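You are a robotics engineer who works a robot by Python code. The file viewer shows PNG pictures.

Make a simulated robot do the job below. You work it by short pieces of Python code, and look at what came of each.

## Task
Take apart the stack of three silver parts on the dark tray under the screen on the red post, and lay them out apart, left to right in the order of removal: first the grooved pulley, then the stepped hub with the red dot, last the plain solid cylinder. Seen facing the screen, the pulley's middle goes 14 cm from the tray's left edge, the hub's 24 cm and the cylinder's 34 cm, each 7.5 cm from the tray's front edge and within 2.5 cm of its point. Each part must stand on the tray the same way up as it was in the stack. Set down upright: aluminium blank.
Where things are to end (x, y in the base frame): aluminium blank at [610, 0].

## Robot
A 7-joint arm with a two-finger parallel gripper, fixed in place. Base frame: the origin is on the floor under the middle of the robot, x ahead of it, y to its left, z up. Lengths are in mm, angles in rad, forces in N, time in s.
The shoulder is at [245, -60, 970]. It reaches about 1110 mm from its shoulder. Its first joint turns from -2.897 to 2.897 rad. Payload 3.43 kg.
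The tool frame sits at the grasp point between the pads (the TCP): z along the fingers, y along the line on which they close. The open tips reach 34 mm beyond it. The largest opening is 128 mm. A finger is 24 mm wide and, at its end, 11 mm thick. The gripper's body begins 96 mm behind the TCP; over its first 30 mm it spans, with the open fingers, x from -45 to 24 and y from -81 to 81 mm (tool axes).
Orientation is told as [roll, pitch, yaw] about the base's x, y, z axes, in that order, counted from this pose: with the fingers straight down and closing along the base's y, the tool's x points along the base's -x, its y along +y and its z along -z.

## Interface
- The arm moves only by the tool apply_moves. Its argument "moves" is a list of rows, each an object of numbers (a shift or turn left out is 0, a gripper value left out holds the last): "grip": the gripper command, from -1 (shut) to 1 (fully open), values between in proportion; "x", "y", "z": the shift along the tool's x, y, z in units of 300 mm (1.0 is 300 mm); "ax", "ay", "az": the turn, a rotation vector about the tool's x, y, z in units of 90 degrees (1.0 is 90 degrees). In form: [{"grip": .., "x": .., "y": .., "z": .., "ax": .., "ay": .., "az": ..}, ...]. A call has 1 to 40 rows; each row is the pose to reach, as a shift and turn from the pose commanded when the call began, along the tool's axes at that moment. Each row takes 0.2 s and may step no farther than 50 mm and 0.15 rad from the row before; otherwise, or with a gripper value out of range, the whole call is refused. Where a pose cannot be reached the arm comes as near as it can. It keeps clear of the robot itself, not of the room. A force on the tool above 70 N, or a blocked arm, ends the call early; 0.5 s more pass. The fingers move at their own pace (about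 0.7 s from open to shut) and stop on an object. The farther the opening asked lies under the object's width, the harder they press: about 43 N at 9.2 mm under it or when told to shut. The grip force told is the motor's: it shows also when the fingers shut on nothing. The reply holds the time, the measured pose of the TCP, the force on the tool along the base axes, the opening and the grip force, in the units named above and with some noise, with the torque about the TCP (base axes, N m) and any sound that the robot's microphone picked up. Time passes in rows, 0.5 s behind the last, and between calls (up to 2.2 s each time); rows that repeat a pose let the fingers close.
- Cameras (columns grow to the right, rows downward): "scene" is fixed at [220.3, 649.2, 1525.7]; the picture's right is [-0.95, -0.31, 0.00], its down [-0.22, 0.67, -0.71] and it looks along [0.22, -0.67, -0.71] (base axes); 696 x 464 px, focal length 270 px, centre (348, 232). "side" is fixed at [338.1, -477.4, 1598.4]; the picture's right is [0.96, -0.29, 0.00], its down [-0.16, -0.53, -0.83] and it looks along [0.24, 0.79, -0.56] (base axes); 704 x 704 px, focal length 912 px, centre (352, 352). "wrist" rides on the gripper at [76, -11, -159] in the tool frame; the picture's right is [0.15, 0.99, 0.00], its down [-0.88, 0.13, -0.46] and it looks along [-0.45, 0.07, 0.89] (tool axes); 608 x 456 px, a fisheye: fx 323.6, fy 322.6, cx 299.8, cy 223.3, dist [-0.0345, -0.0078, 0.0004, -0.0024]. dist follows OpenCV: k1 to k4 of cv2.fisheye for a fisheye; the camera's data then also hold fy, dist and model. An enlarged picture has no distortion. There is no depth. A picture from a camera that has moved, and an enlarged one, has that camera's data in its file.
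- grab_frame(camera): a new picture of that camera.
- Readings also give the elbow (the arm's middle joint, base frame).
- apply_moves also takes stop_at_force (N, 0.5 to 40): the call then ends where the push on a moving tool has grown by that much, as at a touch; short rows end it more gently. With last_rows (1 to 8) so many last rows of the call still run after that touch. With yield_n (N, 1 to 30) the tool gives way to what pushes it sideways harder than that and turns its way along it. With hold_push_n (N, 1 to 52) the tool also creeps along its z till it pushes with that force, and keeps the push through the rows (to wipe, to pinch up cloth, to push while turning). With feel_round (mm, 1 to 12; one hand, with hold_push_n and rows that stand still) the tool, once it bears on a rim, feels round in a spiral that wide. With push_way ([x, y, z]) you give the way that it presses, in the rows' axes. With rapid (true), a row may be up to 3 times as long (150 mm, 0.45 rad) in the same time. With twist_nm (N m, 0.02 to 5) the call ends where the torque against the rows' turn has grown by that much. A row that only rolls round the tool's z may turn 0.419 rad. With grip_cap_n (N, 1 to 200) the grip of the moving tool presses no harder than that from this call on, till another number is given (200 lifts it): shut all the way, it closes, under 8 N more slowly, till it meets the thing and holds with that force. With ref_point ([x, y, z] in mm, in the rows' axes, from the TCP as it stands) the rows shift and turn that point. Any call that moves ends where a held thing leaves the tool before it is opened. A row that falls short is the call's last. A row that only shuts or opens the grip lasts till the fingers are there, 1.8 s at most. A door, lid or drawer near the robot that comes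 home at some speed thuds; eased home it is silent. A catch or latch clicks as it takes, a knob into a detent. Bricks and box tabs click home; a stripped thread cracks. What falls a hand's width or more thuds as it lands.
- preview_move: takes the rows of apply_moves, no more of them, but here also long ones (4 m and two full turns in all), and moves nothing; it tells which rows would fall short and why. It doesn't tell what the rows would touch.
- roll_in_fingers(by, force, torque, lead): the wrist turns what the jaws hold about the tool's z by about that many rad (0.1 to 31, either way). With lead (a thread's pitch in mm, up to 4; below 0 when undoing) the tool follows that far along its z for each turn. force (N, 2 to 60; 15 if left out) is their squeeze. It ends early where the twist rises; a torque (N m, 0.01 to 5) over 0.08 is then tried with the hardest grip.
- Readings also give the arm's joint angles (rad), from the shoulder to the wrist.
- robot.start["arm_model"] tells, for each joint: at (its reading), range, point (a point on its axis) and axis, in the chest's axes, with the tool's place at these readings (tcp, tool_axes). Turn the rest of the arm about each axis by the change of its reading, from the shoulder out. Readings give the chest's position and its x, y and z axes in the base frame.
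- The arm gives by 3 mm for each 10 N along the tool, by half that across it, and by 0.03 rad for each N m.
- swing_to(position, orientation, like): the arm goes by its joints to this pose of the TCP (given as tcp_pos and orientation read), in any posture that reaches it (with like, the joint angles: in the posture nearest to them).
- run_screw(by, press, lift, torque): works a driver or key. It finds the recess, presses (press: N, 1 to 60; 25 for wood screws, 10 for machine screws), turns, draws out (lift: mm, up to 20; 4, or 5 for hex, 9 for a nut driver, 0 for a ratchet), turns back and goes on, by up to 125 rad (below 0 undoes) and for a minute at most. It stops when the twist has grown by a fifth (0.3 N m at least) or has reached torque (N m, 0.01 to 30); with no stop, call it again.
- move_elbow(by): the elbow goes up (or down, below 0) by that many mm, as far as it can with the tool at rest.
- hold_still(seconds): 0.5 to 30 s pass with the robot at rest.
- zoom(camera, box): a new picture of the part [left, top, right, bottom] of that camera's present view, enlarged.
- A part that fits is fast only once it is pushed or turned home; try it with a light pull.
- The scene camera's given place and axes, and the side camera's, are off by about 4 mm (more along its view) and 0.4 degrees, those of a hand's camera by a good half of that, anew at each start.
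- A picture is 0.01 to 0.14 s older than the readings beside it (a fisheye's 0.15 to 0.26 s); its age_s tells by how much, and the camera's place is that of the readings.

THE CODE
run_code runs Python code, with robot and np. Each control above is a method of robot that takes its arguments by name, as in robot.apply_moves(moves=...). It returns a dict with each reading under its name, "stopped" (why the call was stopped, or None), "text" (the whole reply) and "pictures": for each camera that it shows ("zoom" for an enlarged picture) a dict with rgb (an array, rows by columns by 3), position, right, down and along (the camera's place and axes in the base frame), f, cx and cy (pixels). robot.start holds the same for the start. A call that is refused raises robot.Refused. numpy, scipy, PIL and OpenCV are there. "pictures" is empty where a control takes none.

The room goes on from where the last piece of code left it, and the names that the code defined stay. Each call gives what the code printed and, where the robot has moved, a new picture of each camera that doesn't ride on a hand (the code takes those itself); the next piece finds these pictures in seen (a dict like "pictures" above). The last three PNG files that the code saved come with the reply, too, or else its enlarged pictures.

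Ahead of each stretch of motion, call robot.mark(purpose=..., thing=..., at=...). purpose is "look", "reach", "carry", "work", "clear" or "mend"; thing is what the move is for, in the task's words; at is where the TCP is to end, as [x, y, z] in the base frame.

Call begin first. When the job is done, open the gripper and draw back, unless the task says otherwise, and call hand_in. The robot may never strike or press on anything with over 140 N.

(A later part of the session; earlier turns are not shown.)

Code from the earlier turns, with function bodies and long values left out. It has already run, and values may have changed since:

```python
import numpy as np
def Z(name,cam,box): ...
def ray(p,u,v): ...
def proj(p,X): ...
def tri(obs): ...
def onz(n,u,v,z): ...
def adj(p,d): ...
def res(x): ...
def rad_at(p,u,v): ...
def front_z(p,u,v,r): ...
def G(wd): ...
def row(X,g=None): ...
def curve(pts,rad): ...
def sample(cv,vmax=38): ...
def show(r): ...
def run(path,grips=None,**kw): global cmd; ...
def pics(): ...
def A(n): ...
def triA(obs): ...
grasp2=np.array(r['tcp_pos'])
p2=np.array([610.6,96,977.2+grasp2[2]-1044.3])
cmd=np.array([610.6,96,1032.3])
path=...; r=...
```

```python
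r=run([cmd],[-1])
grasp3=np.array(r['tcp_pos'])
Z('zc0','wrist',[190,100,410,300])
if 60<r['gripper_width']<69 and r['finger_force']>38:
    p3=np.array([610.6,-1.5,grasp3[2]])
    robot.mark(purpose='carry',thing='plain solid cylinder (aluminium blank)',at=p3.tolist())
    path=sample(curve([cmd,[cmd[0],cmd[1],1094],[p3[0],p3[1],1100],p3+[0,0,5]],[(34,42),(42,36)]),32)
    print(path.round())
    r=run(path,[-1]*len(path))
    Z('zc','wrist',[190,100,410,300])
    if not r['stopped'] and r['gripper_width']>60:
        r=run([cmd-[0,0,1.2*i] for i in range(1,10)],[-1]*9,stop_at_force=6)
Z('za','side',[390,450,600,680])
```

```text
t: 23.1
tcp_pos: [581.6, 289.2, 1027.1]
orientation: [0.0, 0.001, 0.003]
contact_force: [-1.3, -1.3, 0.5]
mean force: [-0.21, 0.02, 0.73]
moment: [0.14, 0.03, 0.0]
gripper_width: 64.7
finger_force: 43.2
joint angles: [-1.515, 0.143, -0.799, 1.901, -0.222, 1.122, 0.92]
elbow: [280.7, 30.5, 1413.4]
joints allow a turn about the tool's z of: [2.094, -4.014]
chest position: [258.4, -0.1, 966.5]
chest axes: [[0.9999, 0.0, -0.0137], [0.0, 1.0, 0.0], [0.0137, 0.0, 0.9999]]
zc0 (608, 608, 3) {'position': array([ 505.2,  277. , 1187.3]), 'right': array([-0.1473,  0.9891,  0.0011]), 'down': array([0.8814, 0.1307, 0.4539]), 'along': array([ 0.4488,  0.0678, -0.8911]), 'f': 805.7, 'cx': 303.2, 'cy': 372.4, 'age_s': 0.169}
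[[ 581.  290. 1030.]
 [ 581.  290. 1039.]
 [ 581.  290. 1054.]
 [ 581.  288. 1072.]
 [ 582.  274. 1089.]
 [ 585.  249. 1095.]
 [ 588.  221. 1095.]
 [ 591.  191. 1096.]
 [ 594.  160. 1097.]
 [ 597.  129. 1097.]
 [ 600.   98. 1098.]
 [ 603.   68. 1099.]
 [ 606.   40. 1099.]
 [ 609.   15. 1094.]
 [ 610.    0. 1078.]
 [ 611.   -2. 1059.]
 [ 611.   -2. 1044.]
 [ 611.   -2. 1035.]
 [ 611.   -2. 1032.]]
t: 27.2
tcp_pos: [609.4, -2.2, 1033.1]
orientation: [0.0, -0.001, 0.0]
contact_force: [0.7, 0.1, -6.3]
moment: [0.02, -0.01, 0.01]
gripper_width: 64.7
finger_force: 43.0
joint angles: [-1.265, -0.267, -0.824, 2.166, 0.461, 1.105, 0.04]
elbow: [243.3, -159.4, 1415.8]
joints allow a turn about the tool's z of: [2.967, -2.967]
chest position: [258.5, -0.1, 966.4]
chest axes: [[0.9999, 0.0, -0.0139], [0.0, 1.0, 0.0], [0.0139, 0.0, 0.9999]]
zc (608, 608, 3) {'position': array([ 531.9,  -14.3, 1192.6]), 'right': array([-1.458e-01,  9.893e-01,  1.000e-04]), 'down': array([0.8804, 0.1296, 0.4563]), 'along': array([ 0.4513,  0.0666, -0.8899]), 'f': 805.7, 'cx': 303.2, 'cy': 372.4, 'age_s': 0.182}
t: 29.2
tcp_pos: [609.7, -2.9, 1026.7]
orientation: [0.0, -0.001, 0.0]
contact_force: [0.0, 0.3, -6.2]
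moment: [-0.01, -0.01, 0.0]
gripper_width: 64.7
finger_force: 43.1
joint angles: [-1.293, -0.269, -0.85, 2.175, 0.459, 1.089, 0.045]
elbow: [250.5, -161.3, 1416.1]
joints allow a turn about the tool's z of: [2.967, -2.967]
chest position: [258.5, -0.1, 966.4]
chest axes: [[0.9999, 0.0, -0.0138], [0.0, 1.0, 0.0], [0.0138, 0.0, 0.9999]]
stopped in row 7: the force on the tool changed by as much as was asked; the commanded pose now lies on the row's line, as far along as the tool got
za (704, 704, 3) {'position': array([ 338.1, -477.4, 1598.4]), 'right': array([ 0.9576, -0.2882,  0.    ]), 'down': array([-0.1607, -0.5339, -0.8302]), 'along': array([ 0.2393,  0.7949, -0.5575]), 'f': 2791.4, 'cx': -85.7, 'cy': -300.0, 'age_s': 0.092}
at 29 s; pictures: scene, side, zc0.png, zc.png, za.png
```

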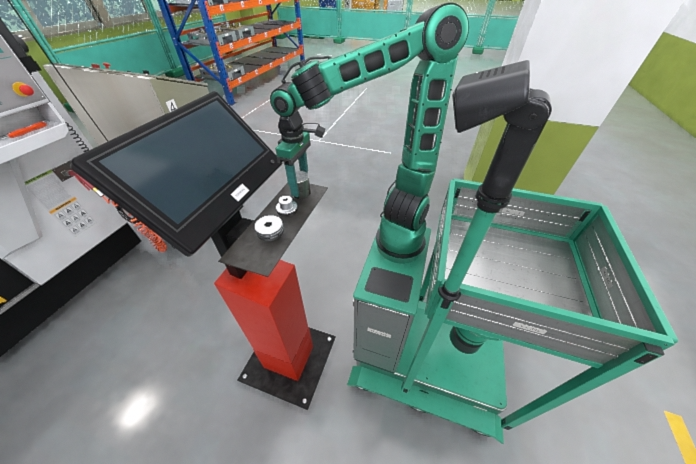

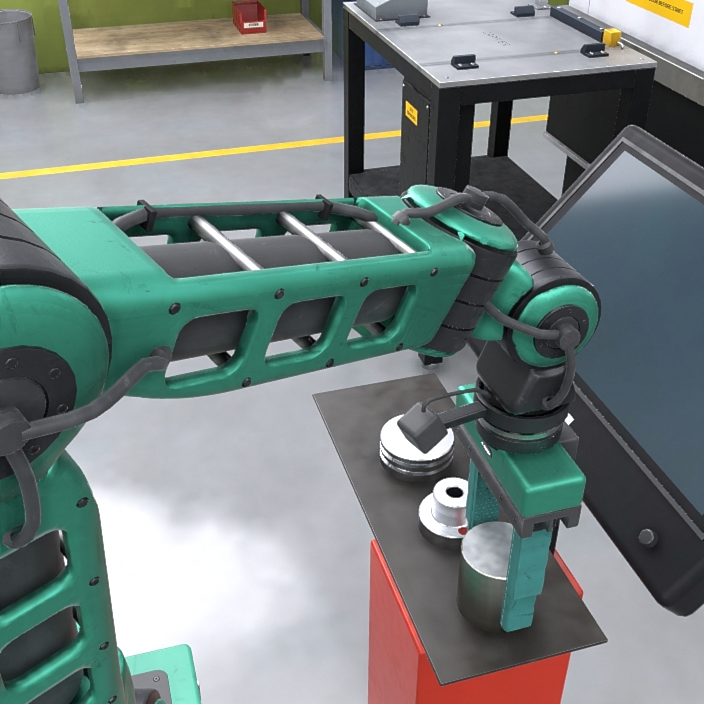

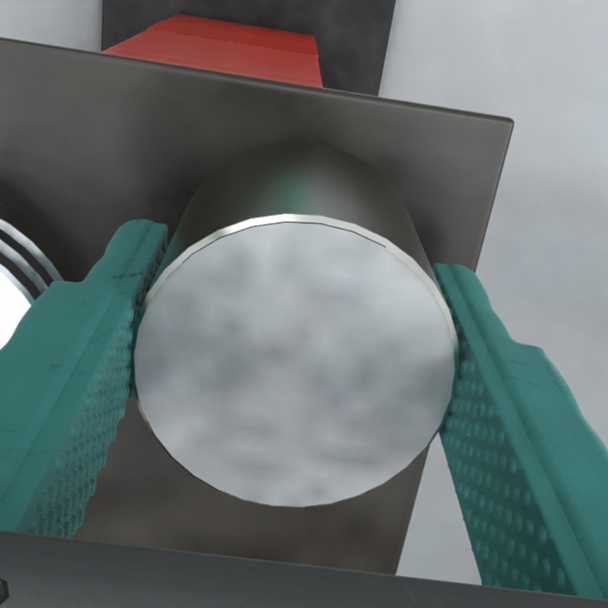

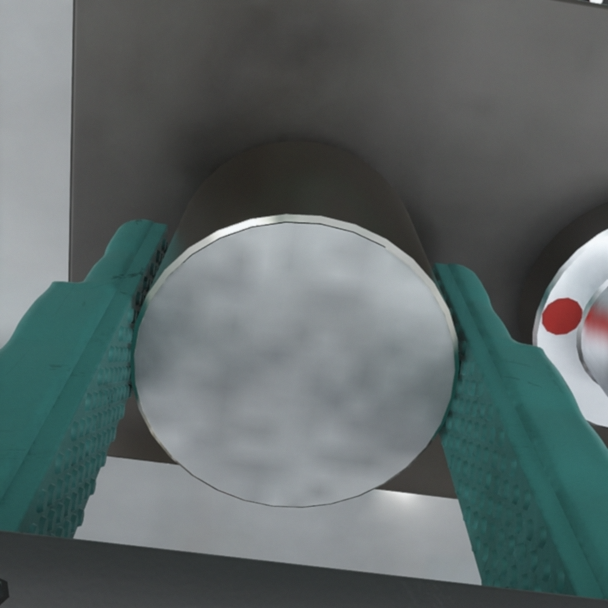

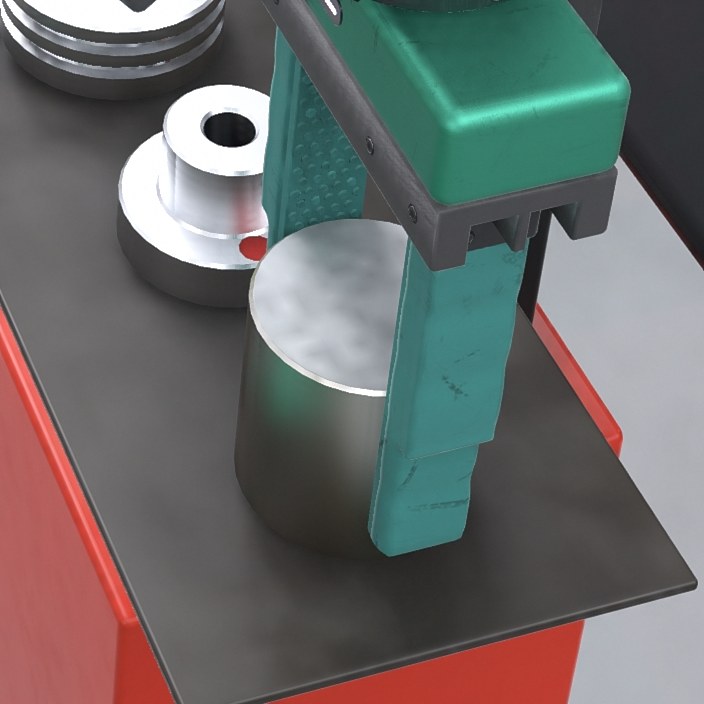

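```python
cmd=np.array([610.6,-1.5,1026.7]);end=np.array([575,-1.5,1220.])
robot.mark(purpose='clear',thing='plain solid cylinder (aluminium blank)',at=end.tolist())
r=run([cmd],[G(83)])
if r['gripper_width']>78:
    path=sample(curve([cmd,cmd+[0,0,110],end],[(40,50)]),36)
    gr=[G(83) if X[2]<1095 else 1.0 for X in path]
    r=run(path,gr)
pics()
Z('za','side',[305,360,625,690]);Z('zb','scene',[205,165,340,285])
```

```text
t: 29.8
tcp_pos: [610.2, -2.6, 1028.6]
orientation: [0.0, -0.002, 0.0]
contact_force: [-0.7, -0.4, -0.7]
mean force: [-0.03, -0.39, -2.71]
moment: [-0.01, -0.01, 0.01]
gripper_width: 82.8
finger_force: 0.1
joint angles: [-1.292, -0.271, -0.845, 2.175, 0.464, 1.091, 0.044]
elbow: [247.8, -159.1, 1416.6]
joints allow a turn about the tool's z of: [2.967, -2.967]
chest position: [258.4, -0.1, 966.5]
chest axes: [[0.9999, 0.0, -0.0137], [0.0, 1.0, 0.0], [0.0137, 0.0, 0.9999]]
t: 32.1
tcp_pos: [572.1, -2.2, 1220.5]
orientation: [0.008, -0.007, -0.001]
contact_force: [-0.4, -0.7, 0.1]
moment: [0.0, 0.01, -0.01]
gripper_width: 127.7
finger_force: 0.1
joint angles: [-0.241, -0.162, 0.169, 1.703, 1.356, 1.599, -0.948]
elbow: [211.4, -62.0, 1423.5]
joints allow a turn about the tool's z of: [4.014, -4.363]
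chest position: [258.4, -0.1, 966.4]
chest axes: [[0.9999, 0.0, -0.0137], [0.0, 1.0, 0.0], [0.0137, 0.0, 0.9999]]
za (704, 704, 3) {'position': array([ 338.1, -477.4, 1598.4]), 'right': array([ 0.9576, -0.2882,  0.    ]), 'down': array([-0.1607, -0.5339, -0.8302]), 'along': array([ 0.2393,  0.7949, -0.5575]), 'f': 1945.5, 'cx': 110.9, 'cy': -17.1, 'age_s': 0.068}
zb (464, 696, 3) {'position': array([ 220.3,  649.2, 1525.7]), 'right': array([-0.9496, -0.3135,  0.    ]), 'down': array([-0.2211,  0.6698, -0.7088]), 'along': array([ 0.2222, -0.6731, -0.7054]), 'f': 1042.6, 'cx': 639.9, 'cy': 259.1, 'age_s': 0.108}
at 32 s; pictures: scene, side, w2.png, za.png, zb.png
```

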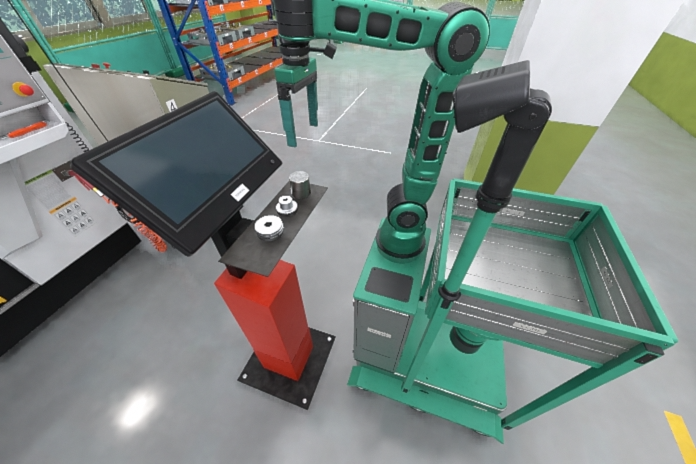

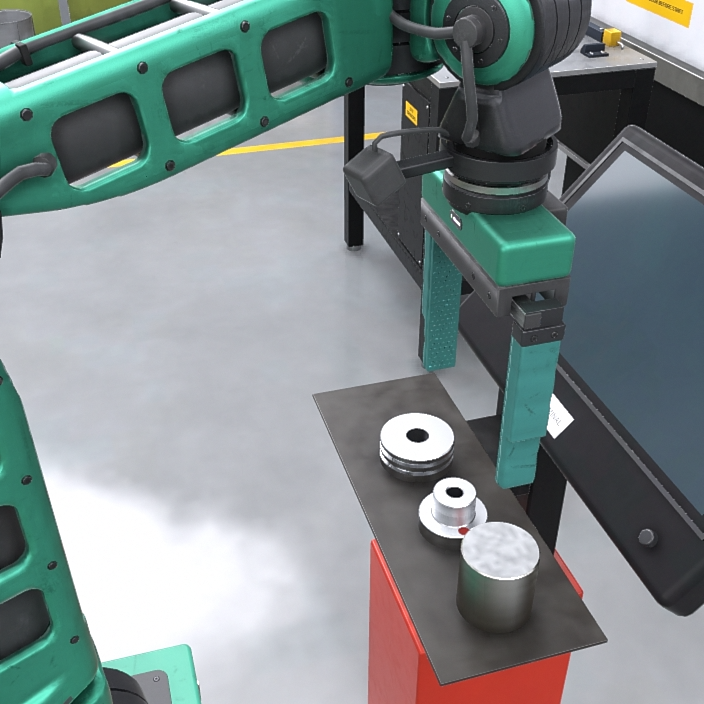

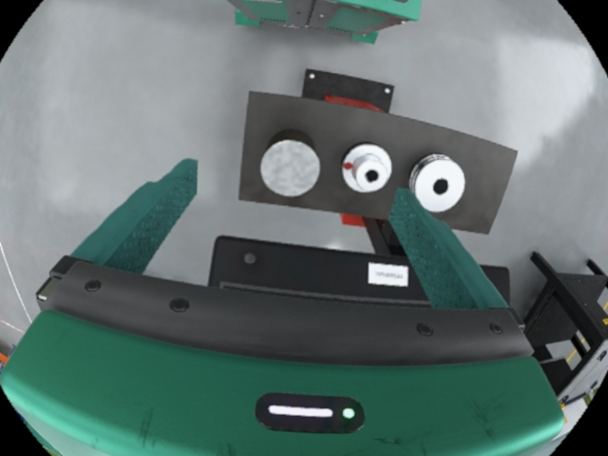

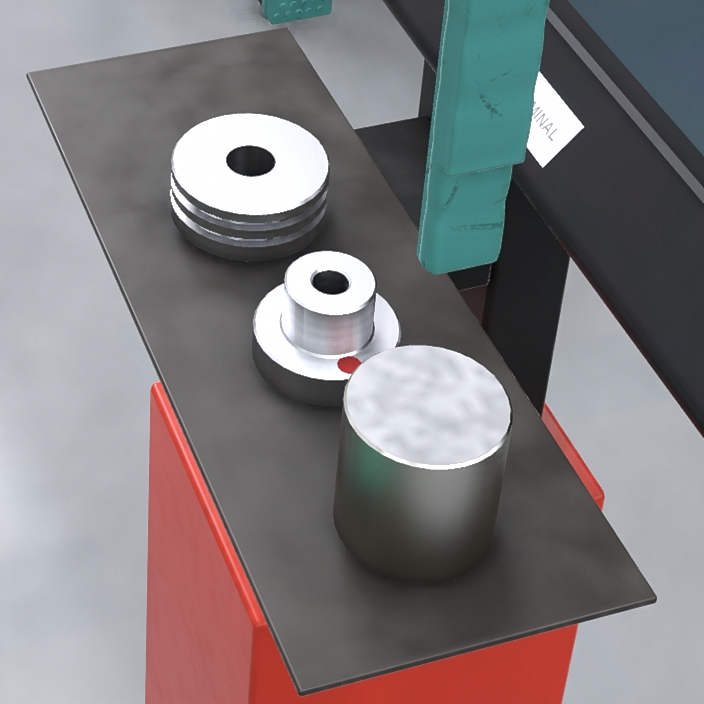

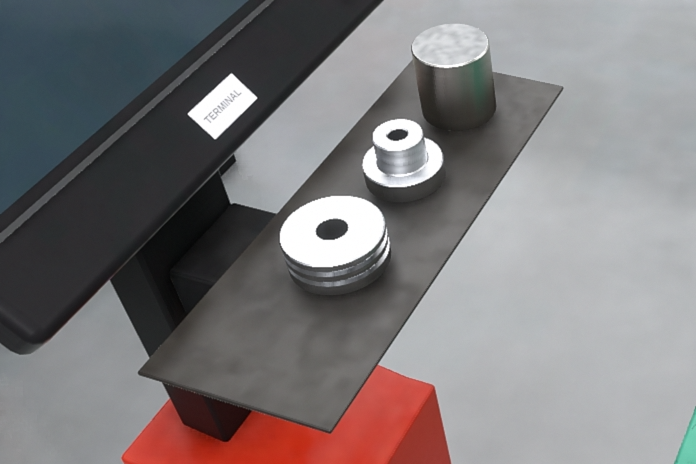

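```python
FL=triA([('za',27,74),('zb',331,431)])[0];FR=triA([('za',301,692),('zb',563,87)])[0]
e=(FR-FL)[:2];e/=np.linalg.norm(e);nn=np.array([-e[1],e[0]]);print(FL,FR)
for n,o in {'pulley':[('za',250.5,161),('zb',332,229.5),('w2',441,186.5)],'hub':[('za',330.5,282),('zb',397.5,135),('w2',372,175.5)],'cyl':[('za',427.5,405),('zb',450.5,45),('w2',290,167.5)]}.items():
    X,err=triA(o);d=(X-FL)[:2];print(n,X,err,'from left',round(d@e,1),'from front',round(d@nn,1))
```

```text
[536.1 336.3 977.1] [535.9 -65.  976.4]
pulley [ 610.5  196.4 1008.3] [0.3, 0.4, 0.6] from left 139.9 from front 74.5
hub [ 609.2   94.5 1020.5] [0.5, 0.6, 1.1] from left 241.8 from front 73.2
cyl [ 607.7   -3.7 1043.2] [0.8, 1.1, 1.8] from left 340.0 from front 71.8
at 32 s; pictures: none, as the robot has not moved
```

Request:
hand_in()

```text
Handed in.
```

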